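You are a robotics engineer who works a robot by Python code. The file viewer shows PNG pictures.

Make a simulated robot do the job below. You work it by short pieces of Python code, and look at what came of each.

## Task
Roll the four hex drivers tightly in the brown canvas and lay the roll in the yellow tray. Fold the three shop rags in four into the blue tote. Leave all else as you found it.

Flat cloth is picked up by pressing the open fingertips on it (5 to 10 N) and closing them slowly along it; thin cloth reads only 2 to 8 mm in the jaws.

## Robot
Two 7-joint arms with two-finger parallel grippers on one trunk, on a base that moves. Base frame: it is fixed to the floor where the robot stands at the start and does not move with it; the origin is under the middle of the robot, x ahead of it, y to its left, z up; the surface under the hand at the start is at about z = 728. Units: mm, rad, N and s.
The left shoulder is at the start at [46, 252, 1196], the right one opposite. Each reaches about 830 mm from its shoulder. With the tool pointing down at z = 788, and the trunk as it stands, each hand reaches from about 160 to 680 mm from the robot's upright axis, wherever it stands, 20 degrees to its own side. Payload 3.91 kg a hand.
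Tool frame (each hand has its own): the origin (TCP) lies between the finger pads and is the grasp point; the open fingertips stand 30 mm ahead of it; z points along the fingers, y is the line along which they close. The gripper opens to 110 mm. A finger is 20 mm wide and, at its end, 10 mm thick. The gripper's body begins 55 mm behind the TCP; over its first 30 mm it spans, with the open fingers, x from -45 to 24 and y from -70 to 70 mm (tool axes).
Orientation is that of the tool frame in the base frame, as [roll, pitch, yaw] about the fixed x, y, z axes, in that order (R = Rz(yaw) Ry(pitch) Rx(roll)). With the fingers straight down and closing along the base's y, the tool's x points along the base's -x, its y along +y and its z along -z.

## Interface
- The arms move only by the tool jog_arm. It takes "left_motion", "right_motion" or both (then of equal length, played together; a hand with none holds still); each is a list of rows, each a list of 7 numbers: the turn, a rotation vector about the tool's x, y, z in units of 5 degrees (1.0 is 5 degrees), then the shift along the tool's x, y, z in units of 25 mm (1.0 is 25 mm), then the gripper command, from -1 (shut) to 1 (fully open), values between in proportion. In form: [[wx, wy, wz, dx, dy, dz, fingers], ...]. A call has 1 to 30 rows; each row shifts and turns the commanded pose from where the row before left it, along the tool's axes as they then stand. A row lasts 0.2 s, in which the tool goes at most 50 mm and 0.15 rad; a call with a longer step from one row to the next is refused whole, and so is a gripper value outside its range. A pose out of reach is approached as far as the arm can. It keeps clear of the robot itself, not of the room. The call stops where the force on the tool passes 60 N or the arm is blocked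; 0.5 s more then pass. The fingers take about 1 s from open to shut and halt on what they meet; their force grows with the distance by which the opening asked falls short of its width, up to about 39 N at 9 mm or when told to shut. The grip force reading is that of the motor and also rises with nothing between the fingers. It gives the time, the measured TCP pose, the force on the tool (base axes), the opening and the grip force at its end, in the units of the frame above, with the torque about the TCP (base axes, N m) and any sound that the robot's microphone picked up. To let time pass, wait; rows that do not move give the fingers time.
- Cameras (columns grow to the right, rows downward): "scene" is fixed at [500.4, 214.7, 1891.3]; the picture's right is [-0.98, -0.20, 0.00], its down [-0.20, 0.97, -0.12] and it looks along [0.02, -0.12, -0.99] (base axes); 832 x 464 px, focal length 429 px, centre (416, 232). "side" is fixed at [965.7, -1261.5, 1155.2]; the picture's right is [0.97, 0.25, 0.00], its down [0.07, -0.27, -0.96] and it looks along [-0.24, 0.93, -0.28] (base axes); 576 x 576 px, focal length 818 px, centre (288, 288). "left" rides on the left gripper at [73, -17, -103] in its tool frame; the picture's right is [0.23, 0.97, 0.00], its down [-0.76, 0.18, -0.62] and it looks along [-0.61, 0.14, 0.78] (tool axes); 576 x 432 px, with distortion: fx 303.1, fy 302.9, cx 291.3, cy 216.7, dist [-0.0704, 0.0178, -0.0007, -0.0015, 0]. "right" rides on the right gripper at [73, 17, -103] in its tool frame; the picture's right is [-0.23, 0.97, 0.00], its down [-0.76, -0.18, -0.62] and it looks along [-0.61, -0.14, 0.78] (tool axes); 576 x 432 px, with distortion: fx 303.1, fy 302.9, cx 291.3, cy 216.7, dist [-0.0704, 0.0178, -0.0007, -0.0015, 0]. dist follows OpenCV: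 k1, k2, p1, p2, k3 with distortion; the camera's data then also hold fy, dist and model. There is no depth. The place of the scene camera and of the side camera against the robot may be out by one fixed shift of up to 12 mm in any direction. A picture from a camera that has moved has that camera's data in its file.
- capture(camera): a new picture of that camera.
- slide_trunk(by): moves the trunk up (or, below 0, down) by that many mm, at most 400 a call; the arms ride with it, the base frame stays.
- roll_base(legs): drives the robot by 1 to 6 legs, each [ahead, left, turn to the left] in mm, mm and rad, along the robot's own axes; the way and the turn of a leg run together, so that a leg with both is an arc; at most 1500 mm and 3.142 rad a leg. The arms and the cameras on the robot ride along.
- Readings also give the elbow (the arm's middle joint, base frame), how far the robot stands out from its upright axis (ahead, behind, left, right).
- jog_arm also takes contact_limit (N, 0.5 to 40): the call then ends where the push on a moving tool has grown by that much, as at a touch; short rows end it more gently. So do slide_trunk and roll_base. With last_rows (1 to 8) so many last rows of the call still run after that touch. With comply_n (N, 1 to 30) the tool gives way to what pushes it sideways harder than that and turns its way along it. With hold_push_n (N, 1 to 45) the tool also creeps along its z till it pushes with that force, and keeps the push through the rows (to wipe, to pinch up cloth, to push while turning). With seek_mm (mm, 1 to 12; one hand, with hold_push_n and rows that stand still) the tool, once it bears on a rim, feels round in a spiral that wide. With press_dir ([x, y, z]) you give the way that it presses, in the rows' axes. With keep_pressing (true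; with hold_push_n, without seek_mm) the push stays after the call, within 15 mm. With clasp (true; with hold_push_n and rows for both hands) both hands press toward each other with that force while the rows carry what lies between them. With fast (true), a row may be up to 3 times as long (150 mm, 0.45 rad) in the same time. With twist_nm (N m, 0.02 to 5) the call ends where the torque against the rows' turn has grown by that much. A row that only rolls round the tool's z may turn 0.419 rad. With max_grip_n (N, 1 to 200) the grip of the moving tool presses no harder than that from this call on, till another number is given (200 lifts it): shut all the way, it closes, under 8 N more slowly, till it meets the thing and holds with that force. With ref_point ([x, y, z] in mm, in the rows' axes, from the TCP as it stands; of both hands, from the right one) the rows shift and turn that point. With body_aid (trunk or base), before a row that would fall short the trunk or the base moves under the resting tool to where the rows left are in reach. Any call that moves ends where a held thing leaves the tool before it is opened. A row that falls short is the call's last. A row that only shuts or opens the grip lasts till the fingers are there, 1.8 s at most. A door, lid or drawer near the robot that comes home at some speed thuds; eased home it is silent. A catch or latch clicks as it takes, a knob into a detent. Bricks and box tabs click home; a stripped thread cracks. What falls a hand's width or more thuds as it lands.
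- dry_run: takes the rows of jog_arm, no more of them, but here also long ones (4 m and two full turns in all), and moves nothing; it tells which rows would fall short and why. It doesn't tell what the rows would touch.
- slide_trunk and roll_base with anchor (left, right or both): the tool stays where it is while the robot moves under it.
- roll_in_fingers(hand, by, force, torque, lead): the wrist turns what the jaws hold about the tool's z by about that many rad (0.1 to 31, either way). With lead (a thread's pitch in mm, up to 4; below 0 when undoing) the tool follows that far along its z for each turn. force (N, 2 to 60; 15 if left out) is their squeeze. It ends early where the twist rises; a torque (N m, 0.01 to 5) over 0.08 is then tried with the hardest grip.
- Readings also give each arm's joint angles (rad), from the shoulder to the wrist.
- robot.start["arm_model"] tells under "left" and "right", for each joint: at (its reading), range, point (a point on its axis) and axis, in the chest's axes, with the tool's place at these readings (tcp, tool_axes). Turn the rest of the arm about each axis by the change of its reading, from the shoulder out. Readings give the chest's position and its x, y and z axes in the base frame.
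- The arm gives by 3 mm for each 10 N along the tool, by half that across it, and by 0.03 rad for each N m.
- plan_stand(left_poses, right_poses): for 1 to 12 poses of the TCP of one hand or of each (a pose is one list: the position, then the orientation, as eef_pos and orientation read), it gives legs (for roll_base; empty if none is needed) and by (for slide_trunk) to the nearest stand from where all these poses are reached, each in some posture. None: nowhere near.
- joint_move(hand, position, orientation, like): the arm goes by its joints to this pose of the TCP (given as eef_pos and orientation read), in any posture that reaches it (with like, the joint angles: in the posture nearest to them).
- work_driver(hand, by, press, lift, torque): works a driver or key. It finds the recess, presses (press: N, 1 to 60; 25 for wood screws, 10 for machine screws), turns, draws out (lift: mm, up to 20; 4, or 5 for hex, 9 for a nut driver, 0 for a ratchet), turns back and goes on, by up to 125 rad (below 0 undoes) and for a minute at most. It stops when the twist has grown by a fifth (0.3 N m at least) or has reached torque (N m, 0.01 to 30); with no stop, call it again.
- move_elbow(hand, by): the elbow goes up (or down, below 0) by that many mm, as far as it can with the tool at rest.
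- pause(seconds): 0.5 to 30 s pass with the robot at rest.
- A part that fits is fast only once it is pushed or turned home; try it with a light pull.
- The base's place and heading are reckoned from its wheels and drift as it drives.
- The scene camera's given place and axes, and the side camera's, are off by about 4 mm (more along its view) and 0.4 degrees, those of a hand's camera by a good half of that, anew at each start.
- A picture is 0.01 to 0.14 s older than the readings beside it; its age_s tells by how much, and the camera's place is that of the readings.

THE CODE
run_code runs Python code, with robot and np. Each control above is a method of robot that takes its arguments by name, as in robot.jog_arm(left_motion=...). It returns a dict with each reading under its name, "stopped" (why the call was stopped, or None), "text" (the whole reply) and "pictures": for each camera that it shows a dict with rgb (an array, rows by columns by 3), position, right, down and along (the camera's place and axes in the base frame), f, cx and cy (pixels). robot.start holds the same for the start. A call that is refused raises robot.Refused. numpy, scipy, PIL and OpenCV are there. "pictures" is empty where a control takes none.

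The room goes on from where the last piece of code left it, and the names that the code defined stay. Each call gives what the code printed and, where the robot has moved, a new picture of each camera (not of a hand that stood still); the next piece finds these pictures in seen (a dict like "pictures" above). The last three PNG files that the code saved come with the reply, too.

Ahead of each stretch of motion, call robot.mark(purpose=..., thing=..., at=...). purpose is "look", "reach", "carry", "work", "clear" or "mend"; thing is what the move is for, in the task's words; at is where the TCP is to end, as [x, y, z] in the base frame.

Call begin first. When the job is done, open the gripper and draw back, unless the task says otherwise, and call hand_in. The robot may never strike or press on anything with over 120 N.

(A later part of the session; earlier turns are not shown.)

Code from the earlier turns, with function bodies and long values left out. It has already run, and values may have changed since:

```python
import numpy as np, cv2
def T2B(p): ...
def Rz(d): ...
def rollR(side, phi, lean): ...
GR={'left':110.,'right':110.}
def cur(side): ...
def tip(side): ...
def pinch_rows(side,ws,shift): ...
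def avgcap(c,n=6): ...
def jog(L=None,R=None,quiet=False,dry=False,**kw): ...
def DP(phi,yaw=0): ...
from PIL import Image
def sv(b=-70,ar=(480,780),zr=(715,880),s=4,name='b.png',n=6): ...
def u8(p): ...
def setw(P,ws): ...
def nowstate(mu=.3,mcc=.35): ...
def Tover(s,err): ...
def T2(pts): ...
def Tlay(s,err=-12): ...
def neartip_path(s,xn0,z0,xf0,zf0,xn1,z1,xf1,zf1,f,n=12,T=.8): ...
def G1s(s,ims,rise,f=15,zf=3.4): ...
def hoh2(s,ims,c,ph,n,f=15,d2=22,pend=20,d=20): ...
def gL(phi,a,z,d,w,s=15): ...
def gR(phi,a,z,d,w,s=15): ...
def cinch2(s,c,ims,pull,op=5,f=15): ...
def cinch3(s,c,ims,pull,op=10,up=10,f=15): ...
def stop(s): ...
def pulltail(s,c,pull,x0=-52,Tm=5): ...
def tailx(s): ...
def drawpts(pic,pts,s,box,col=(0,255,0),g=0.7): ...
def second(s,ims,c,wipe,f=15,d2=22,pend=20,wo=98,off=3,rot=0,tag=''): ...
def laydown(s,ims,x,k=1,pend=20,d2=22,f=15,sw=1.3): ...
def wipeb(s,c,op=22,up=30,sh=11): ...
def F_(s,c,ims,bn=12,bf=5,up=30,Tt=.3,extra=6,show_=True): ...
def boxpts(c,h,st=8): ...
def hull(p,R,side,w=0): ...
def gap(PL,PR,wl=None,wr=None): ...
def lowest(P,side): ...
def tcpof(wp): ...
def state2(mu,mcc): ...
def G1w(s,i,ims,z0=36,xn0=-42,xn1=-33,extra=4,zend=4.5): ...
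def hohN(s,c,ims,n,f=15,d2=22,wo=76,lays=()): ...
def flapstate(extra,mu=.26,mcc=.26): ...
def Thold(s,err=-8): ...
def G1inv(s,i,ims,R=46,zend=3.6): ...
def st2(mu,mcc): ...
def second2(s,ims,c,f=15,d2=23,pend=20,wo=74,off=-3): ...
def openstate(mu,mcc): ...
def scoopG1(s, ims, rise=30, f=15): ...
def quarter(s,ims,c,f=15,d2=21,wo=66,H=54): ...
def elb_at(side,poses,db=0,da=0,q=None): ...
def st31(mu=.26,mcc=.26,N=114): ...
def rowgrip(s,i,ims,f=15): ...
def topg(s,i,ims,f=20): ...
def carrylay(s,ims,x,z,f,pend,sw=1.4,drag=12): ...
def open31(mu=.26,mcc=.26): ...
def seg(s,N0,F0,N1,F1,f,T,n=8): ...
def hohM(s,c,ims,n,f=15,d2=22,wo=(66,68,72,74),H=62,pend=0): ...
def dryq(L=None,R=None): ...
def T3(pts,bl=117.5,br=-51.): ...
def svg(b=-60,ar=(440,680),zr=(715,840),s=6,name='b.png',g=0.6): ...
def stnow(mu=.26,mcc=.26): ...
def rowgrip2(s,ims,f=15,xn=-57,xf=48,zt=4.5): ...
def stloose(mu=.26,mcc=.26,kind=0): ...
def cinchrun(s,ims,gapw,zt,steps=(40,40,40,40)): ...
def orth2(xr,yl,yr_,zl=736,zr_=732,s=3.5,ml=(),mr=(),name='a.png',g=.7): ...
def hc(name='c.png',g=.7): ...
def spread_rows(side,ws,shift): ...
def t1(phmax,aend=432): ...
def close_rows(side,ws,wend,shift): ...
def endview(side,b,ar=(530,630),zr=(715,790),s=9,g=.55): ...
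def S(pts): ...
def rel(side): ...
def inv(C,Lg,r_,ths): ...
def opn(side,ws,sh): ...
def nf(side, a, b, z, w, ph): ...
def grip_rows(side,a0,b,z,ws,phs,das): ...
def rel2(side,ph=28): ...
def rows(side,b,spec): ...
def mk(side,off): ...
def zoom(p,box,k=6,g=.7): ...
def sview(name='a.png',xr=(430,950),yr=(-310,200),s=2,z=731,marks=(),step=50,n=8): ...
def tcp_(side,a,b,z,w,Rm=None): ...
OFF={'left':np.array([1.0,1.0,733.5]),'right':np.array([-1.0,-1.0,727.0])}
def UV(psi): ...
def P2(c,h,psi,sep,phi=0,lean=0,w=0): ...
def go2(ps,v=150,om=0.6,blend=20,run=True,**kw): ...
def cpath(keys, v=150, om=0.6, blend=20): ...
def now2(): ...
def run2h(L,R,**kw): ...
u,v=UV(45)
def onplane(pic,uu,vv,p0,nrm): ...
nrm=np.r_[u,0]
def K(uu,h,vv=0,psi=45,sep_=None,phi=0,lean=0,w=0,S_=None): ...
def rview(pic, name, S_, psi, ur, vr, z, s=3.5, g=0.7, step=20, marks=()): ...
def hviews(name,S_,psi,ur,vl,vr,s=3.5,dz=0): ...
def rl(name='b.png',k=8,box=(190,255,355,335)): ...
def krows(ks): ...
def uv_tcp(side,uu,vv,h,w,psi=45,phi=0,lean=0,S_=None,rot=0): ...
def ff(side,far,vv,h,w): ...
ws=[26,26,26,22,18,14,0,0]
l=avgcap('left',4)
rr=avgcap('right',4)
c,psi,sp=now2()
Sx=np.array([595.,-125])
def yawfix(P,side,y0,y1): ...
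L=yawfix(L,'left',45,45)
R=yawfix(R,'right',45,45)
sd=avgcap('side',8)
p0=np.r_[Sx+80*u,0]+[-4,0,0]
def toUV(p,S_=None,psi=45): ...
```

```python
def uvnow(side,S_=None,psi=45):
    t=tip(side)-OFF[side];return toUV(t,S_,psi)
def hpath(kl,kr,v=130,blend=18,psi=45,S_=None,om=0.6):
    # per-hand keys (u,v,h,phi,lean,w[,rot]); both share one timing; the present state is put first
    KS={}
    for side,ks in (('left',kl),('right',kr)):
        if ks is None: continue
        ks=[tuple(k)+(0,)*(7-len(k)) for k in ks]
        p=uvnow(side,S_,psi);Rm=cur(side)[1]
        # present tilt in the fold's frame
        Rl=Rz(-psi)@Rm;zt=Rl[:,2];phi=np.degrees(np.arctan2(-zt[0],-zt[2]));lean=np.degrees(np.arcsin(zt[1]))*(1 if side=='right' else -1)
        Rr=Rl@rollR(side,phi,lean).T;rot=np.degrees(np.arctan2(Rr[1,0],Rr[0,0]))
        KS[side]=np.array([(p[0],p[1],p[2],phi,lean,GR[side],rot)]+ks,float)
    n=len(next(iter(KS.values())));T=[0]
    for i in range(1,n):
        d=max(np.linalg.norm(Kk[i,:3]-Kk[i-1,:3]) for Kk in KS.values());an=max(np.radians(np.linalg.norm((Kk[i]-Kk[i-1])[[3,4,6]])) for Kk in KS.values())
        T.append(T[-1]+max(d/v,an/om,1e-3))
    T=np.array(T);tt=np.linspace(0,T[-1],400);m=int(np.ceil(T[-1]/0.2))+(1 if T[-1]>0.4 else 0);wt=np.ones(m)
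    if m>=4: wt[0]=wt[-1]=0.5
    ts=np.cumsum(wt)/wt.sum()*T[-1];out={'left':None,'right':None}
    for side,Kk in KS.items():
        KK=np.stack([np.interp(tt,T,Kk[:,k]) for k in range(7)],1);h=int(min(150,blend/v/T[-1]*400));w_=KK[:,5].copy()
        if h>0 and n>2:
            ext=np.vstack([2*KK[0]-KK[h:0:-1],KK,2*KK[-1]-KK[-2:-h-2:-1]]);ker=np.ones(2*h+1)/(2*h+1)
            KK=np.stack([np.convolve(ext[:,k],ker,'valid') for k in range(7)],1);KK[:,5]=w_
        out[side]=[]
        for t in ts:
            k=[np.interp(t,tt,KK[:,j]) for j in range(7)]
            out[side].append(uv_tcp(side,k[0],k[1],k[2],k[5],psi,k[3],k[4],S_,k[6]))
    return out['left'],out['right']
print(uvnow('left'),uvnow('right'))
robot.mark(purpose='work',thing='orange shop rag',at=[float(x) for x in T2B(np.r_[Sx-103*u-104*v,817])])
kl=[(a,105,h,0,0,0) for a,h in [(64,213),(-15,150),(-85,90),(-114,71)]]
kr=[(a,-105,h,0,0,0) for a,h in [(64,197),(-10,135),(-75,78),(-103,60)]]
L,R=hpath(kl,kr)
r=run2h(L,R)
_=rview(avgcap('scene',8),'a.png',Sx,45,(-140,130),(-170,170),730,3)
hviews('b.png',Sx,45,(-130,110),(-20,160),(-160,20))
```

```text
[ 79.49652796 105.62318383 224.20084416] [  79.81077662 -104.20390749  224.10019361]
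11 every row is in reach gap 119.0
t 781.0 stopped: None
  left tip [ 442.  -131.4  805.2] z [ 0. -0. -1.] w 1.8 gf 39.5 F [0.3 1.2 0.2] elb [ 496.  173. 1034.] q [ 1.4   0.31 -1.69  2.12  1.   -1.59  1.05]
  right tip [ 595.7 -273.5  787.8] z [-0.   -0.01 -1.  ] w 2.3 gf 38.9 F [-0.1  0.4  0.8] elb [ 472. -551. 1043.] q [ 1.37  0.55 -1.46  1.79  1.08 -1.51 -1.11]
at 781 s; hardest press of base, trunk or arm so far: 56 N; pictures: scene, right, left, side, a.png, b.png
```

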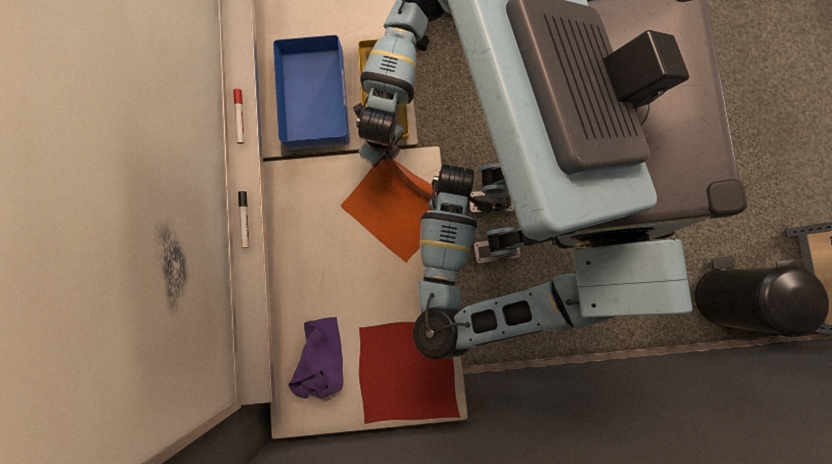

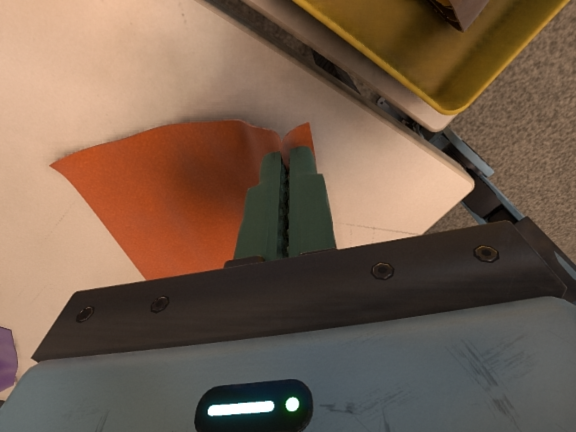

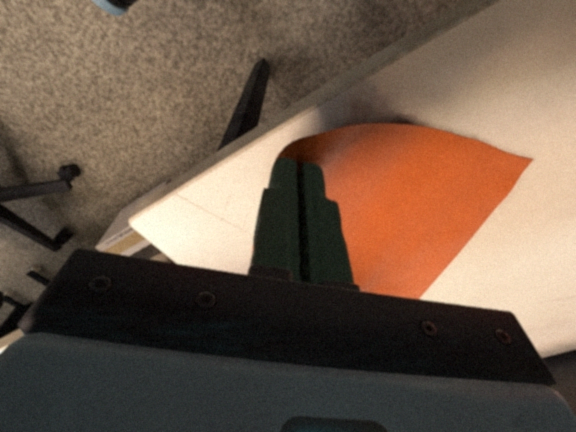

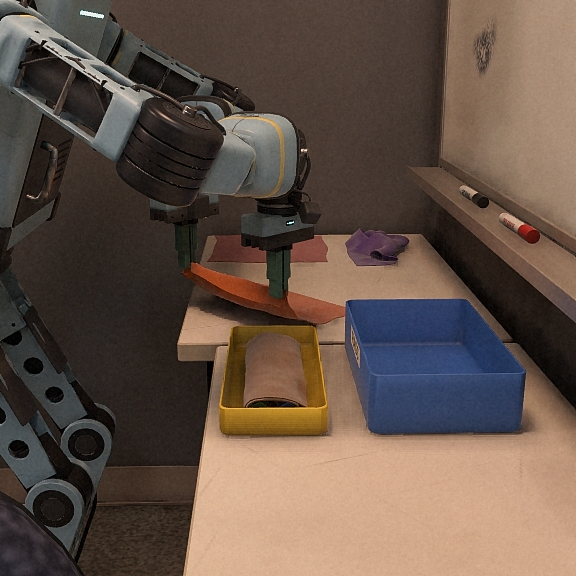

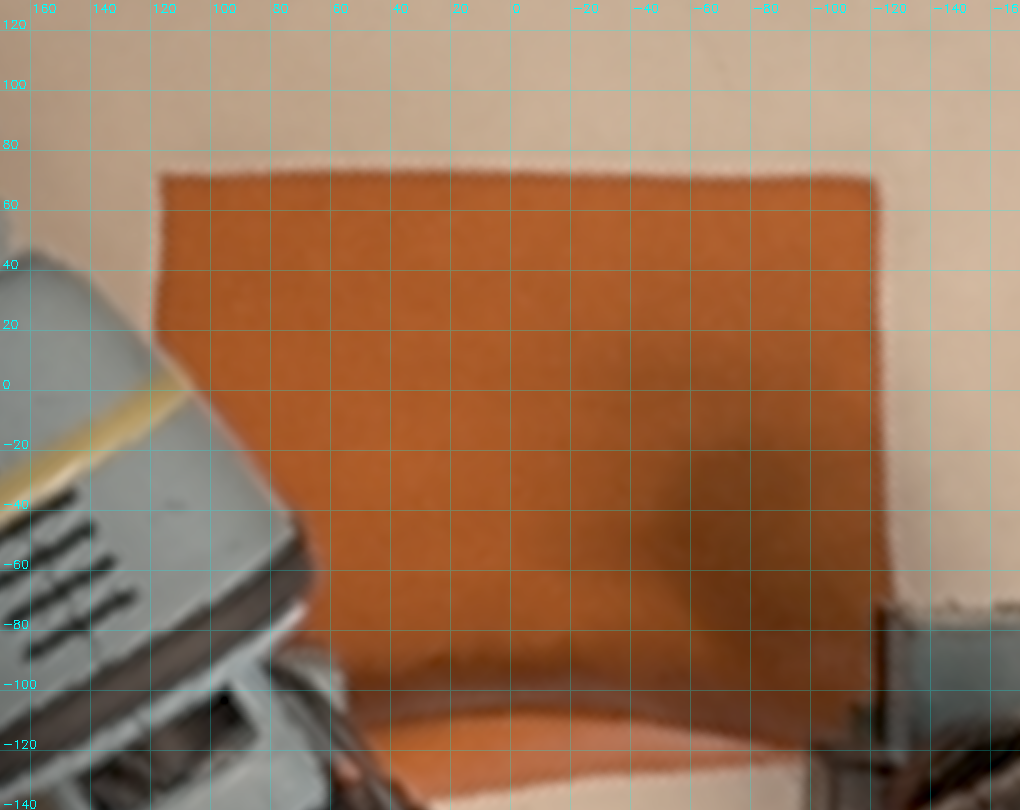

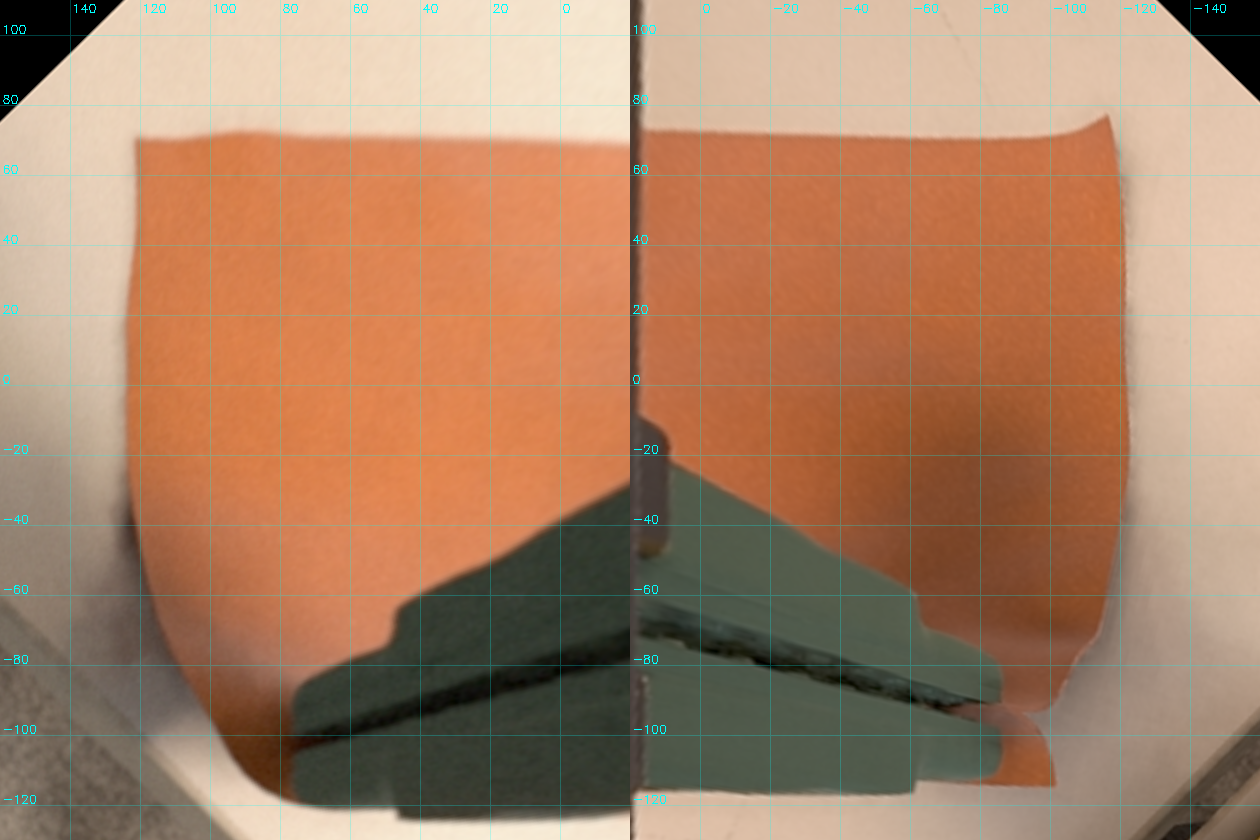

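```python
robot.mark(purpose='work',thing='orange shop rag',at=[float(x) for x in T2B(np.r_[Sx+25*u-105*v,765])])
kl=[(a,105.5,h,ph,0,0) for a,h,ph in [(-58,82,3),(-10,63,7),(23,36,10),(41,9,12)]]
kr=[(a,-105,h,ph,0,0) for a,h,ph in [(-58,67,3),(-18,50,7),(10,28,10),(25,9,12)]]
L,R=hpath(kl,kr,v=110,blend=14)
r=run2h(L,R)
hviews('b.png',Sx,45,(-80,100),(20,160),(-160,-20),s=5)
rl('a.png',box=(195,255,370,335))
```

```text
10 every row is in reach gap 119.0
t 783.5 stopped: None
  left tip [552.8 -20.6 744.6] z [-0.15 -0.15 -0.98] w 1.8 gf 38.7 F [1.5 0.7 5.7] elb [ 455.  277. 1050.] q [ 1.38  0.65 -1.6   1.78  1.26 -1.24  0.36]
  right tip [ 685.5 -182.5  737.1] z [-0.14 -0.14 -0.98] w 2.3 gf 38.8 F [0.3 0.6 1.5] elb [ 508. -359. 1043.] q [ 1.43 -0.05 -1.48  0.79  1.16 -1.52 -1.48]
at 783 s; hardest press of base, trunk or arm so far: 56 N; pictures: scene, right, left, side, b.png, a.png
```

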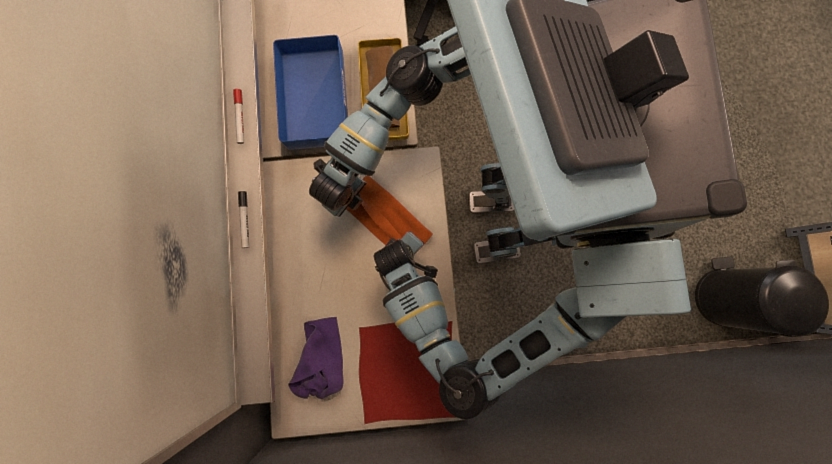

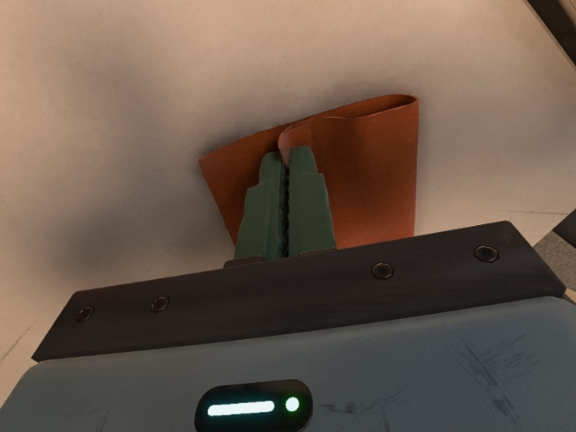

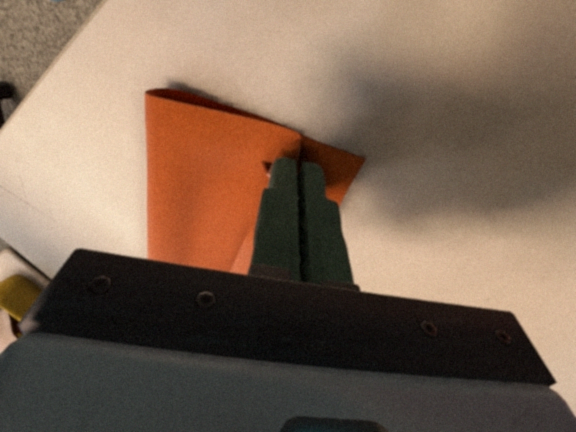

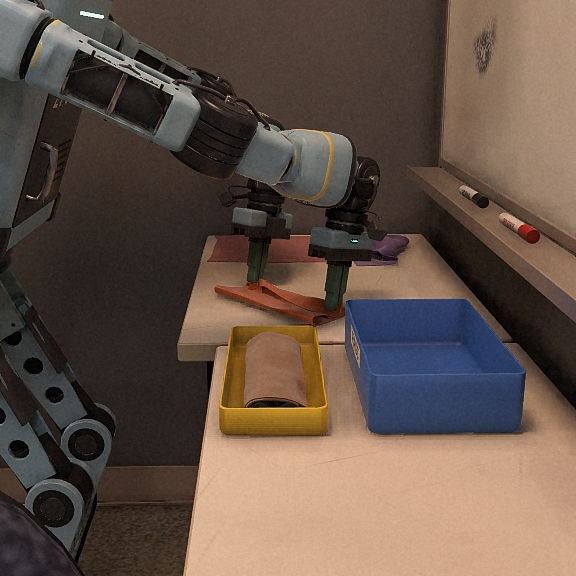

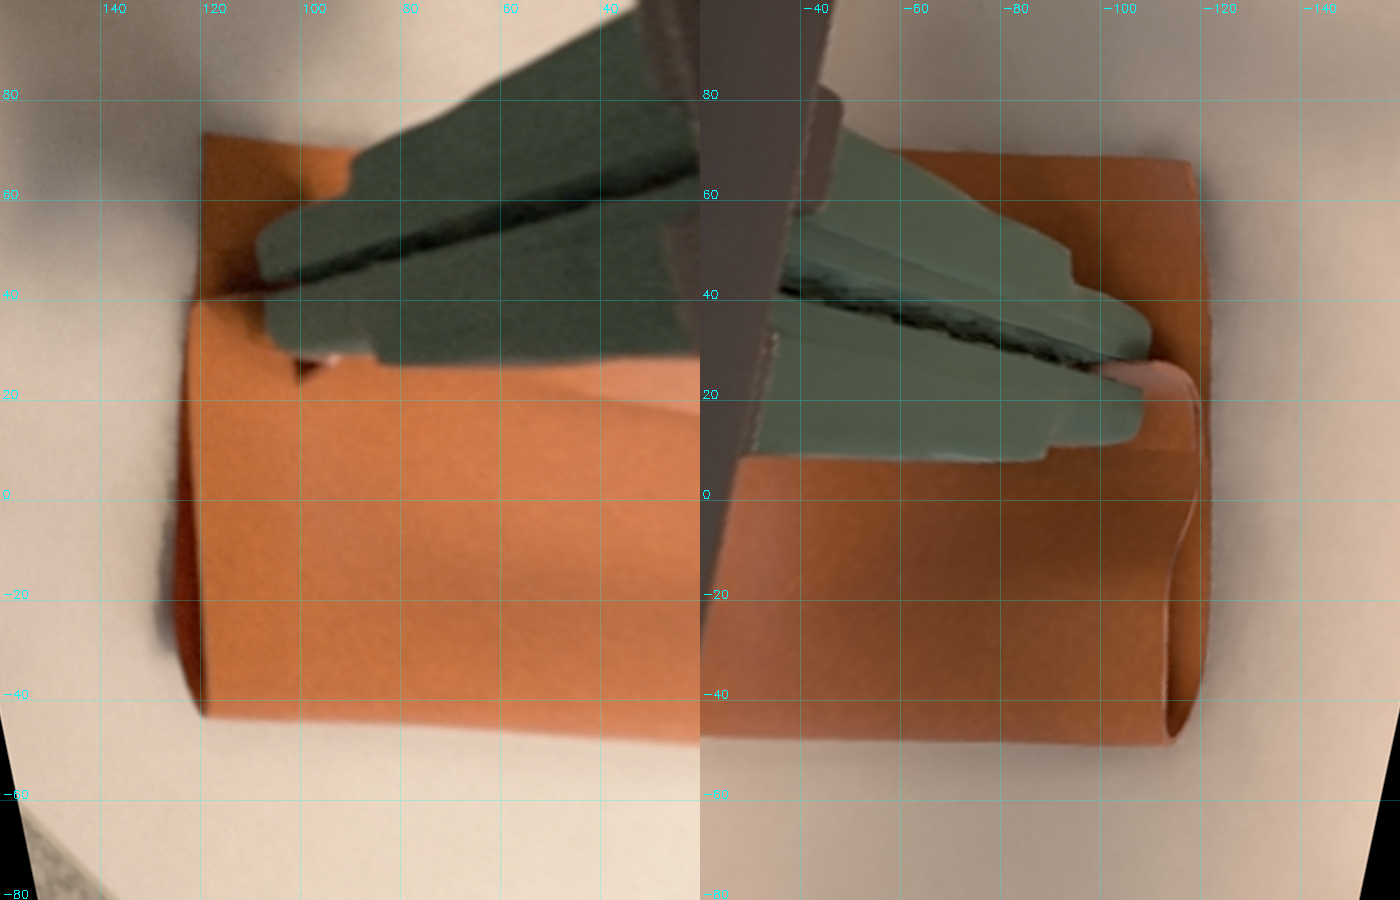

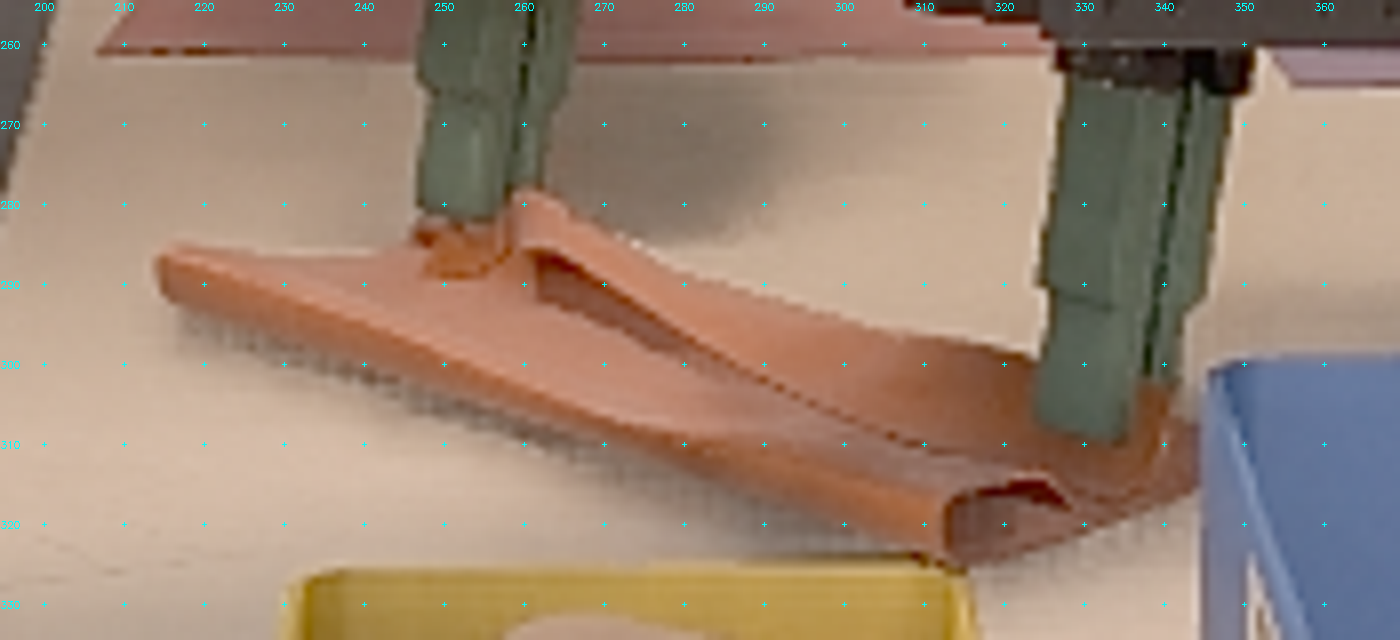

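```python
robot.mark(purpose='clear',thing='orange shop rag',at=[float(x) for x in T2B(np.r_[Sx+45*u-105*v,810])])
def relrows(side,u0,vv,psi=45,S_=None,lean=0,sg=1):
    # near finger stays over the pinch while the far one opens forward; then up
    return [uv_tcp(side,u0+sg*du,vv,h,w,psi,sg*ph,lean,S_) for du,h,w,ph in [(5,12,12,11),(12,16,26,9),(19,22,40,7),(23,32,48,4),(24,44,48,2),(24,54,48,0)]]
r=run2h(relrows('left',41,105.5),relrows('right',25,-105))
hviews('b.png',Sx,45,(-80,100),(20,160),(-160,-20),s=5)
rl('a.png',box=(195,255,370,335))
```

```text
6 every row is in reach gap 121.0
t 785.2 stopped: None
  left tip [565.9  -3.4 785.2] z [ 0.  0. -1.] w 47.8 gf 0.0 F [-0.1  1.1  0.2] elb [ 466.  279. 1072.] q [ 1.47  0.66 -1.63  1.93  1.11 -1.4   0.54]
  right tip [ 703.5 -165.2  780.4] z [-0.  0. -1.] w 48.1 gf 0.1 F [-0.1  0.3  0.6] elb [ 517. -404. 1056.] q [ 1.47  0.09 -1.44  1.08  1.14 -1.43 -1.37]
at 785 s; hardest press of base, trunk or arm so far: 56 N; pictures: scene, right, left, side, b.png, a.png
```

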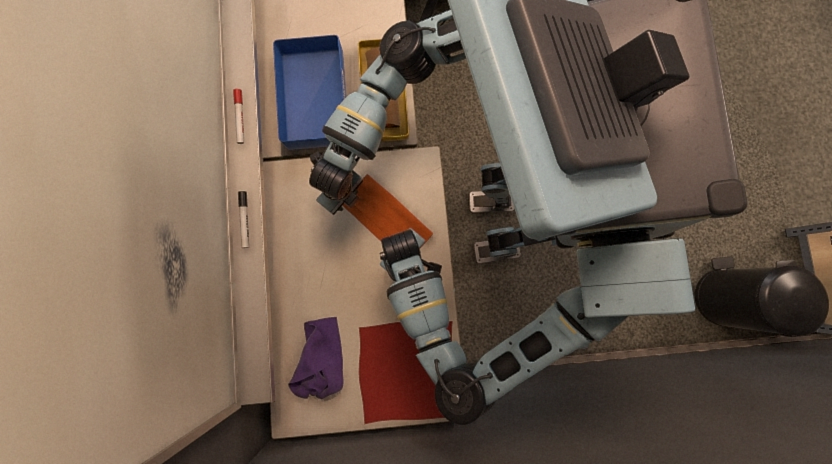

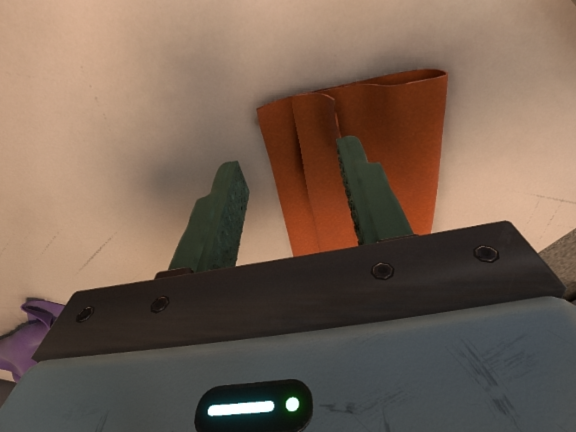

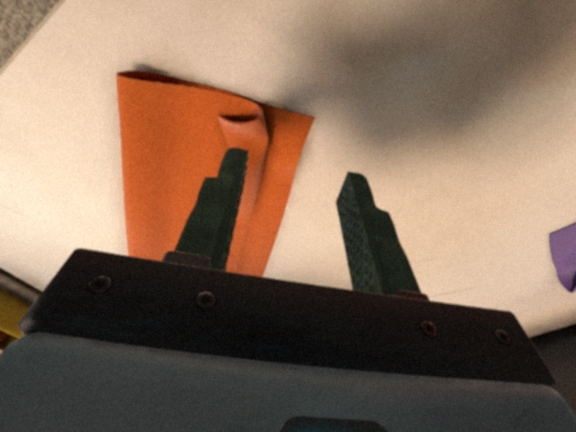

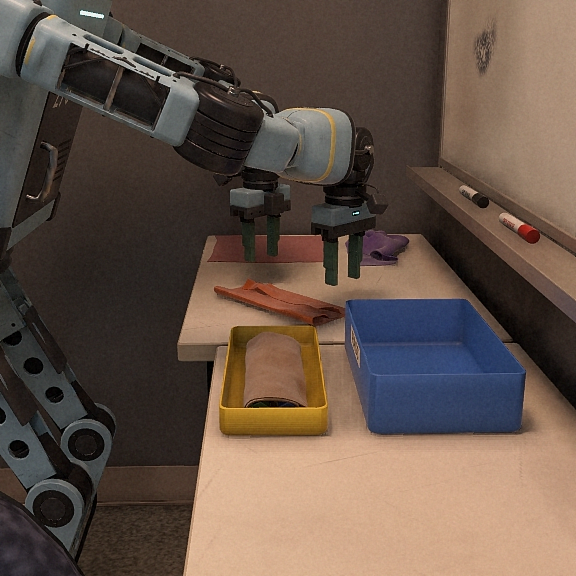

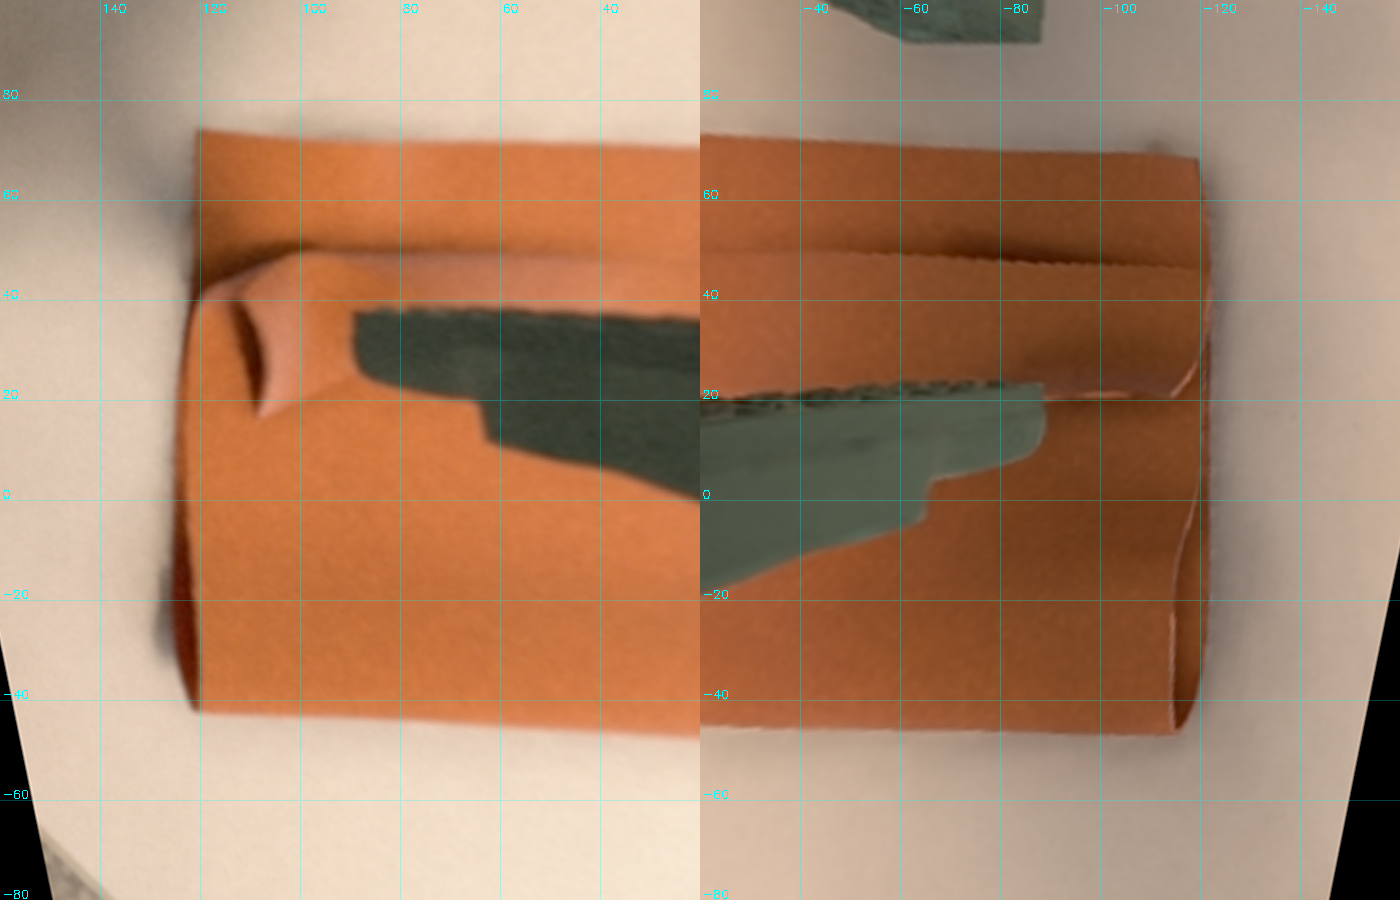

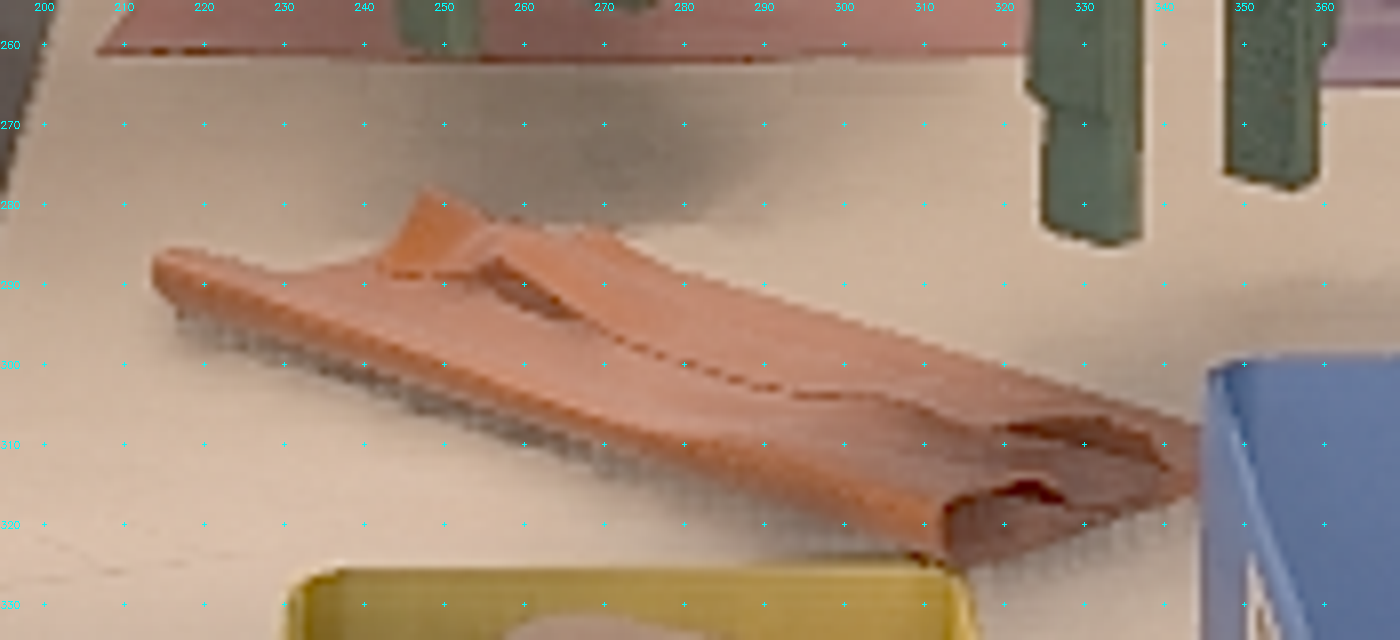

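```python
robot.mark(purpose='work',thing='orange shop rag',at=[float(x) for x in T2B(np.r_[Sx+88*u-100*v,762])])
def nk(uu,vv,h,w=48,ph=0): return (uu+w/2,vv,h,ph,0,w)
kl=[nk(14,90,34),nk(8,88,14),nk(11,88,5),nk(22,88,5),nk(30,88,10),nk(39,88,14),nk(50,88,14)]
kr=[nk(12,-101,34),nk(8,-100,14),nk(10,-100,4.5),nk(21,-100,4.5),nk(28,-100,9),nk(37,-100,13),nk(48,-100,13)]
L,R=hpath(kl,kr,v=45,blend=3)
r=run2h(L,R)
hviews('b.png',Sx,45,(-80,100),(20,160),(-160,-20),s=5)
rl('a.png',box=(195,255,370,335))
```

```text
13 every row is in reach gap 98.0
t 788.3 stopped: None
  left tip [586.7 -10.2 747.4] z [-0.  0. -1.] w 47.8 gf 0.0 F [0.7 0.3 0.4] elb [ 470.  261. 1057.] q [ 1.43  0.59 -1.65  1.77  1.09 -1.33  0.47]
  right tip [ 715.2 -146.6  740.2] z [ 0.  0. -1.] w 48.1 gf 0.6 F [-0.1  0.   1.1] elb [ 508. -360. 1043.] q [ 1.43 -0.04 -1.45  0.82  1.11 -1.34 -1.46]
at 789 s; hardest press of base, trunk or arm so far: 56 N; pictures: scene, right, left, side, b.png, a.png
```

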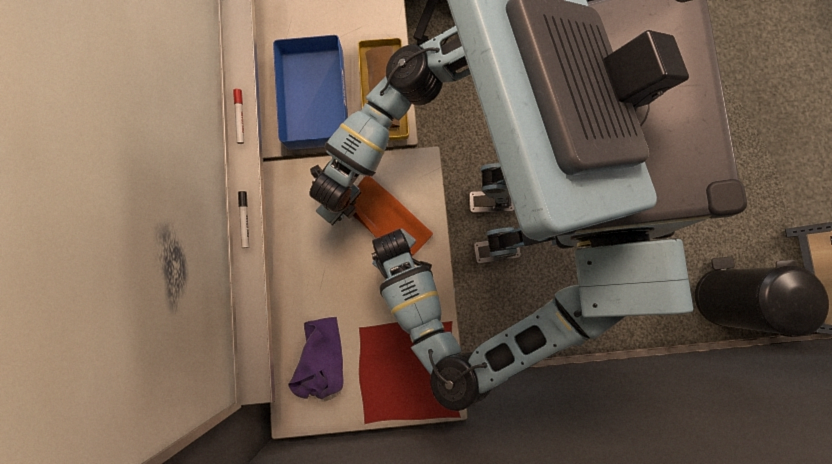

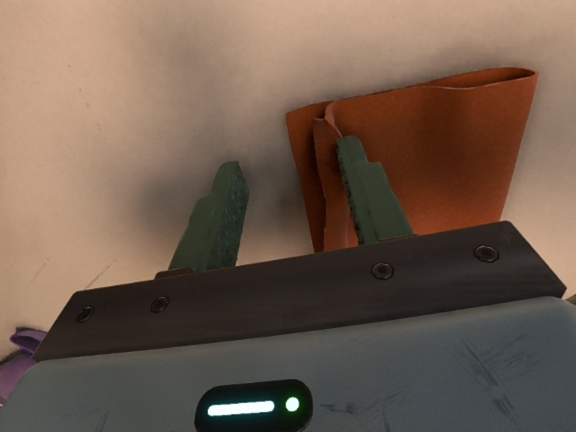

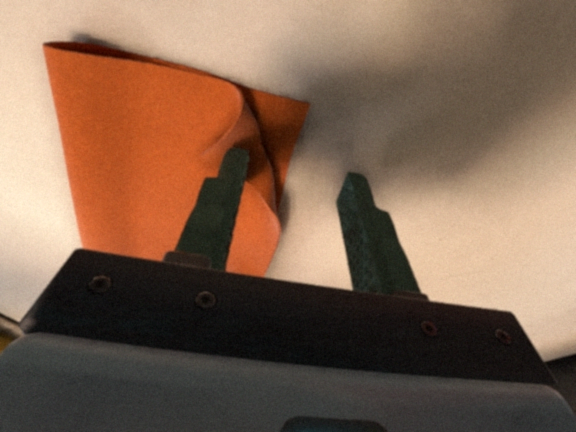

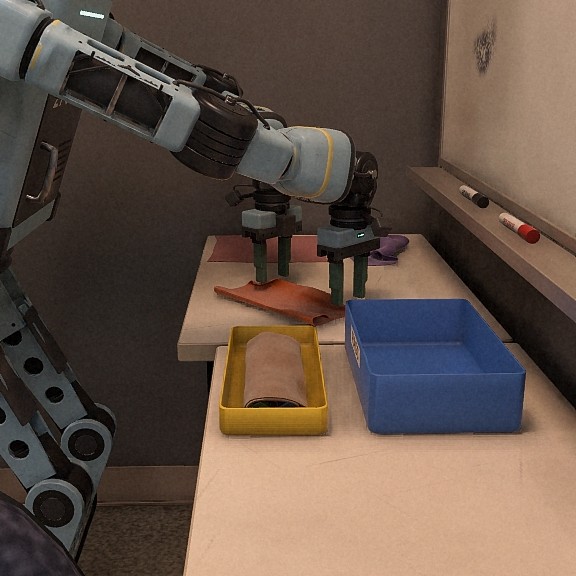

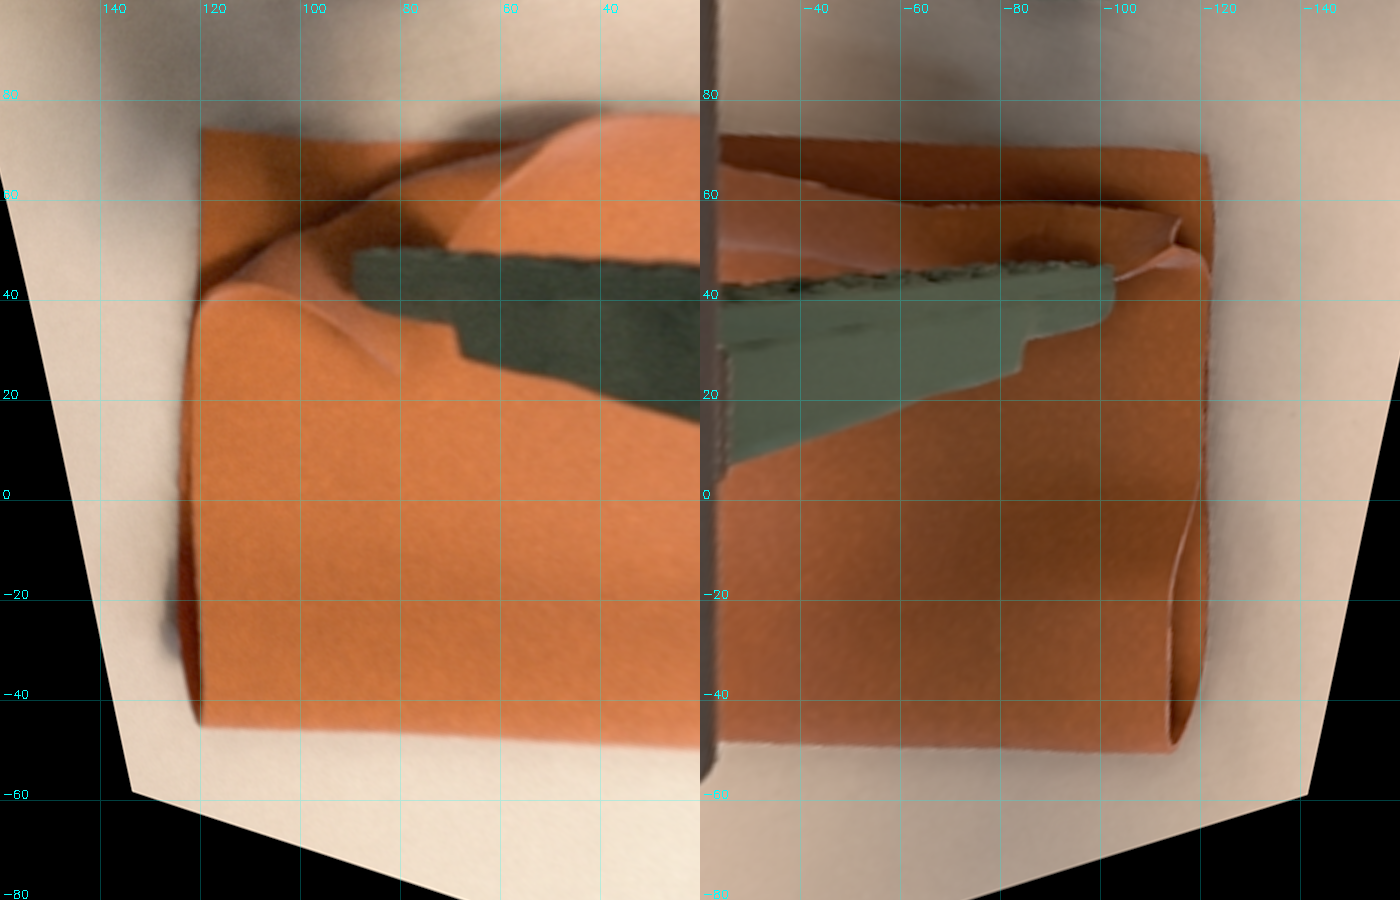

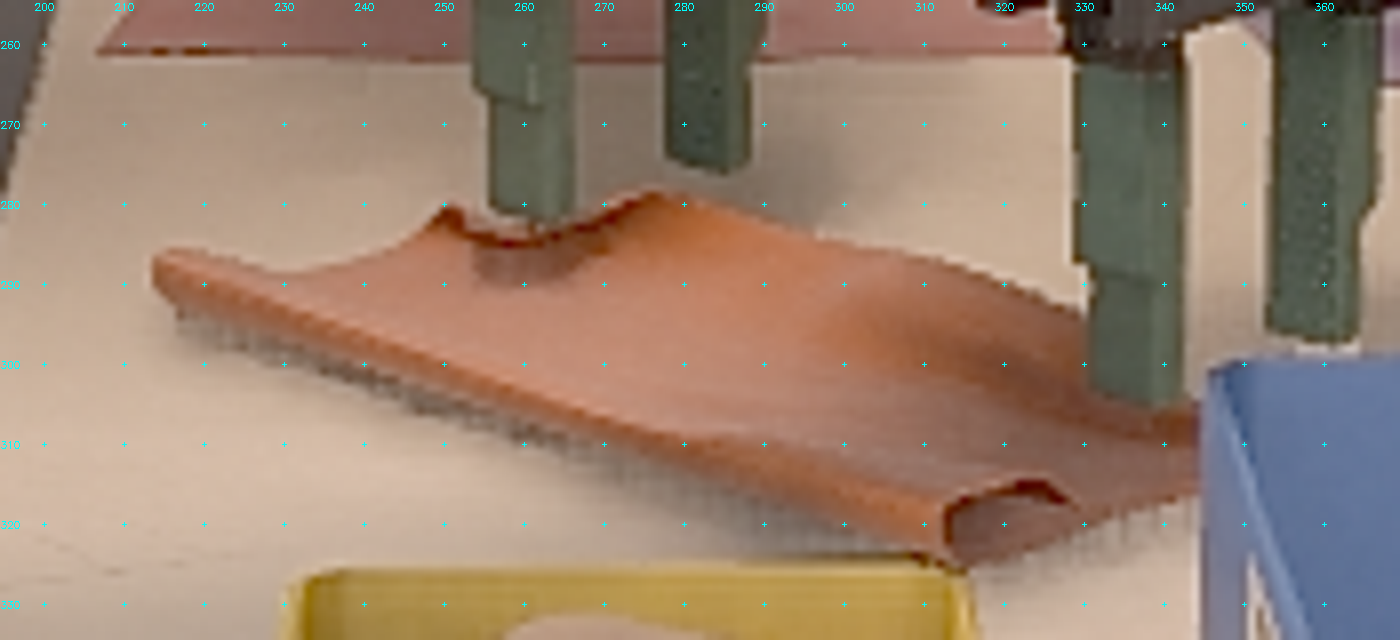

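```python
kl=[nk(62,90,12),nk(74,92,9),nk(84,92,12),nk(88,92,36)]
kr=[nk(58,-101,10),nk(68,-102,7),nk(76,-102,9),nk(80,-102,36)]
L,R=hpath(kl,kr,v=45,blend=3)
r=run2h(L,R)
hviews('b.png',Sx,45,(-80,100),(20,160),(-160,-20),s=5)
rl('a.png',box=(195,255,370,335))
_=rview(avgcap('scene',8),'c.png',Sx,45,(-100,130),(-170,170),730,3)
```

```text
8 every row is in reach gap 98.0
t 790.5 stopped: None
  left tip [610.1  20.  770. ] z [ 0. -0. -1.] w 47.8 gf 0.1 F [0.2 0.9 0. ] elb [ 467.  280. 1076.] q [ 1.48  0.66 -1.63  1.76  1.16 -1.32  0.37]
  right tip [ 739.7 -124.5  762.8] z [ 0. -0. -1.] w 48.1 gf 0.0 F [0.2 0.2 0.6] elb [ 507. -308. 1067.] q [ 1.49 -0.21 -1.41  0.53  1.13 -1.34 -1.6 ]
at 791 s; hardest press of base, trunk or arm so far: 56 N; pictures: scene, right, left, side, b.png, a.png, c.png
```

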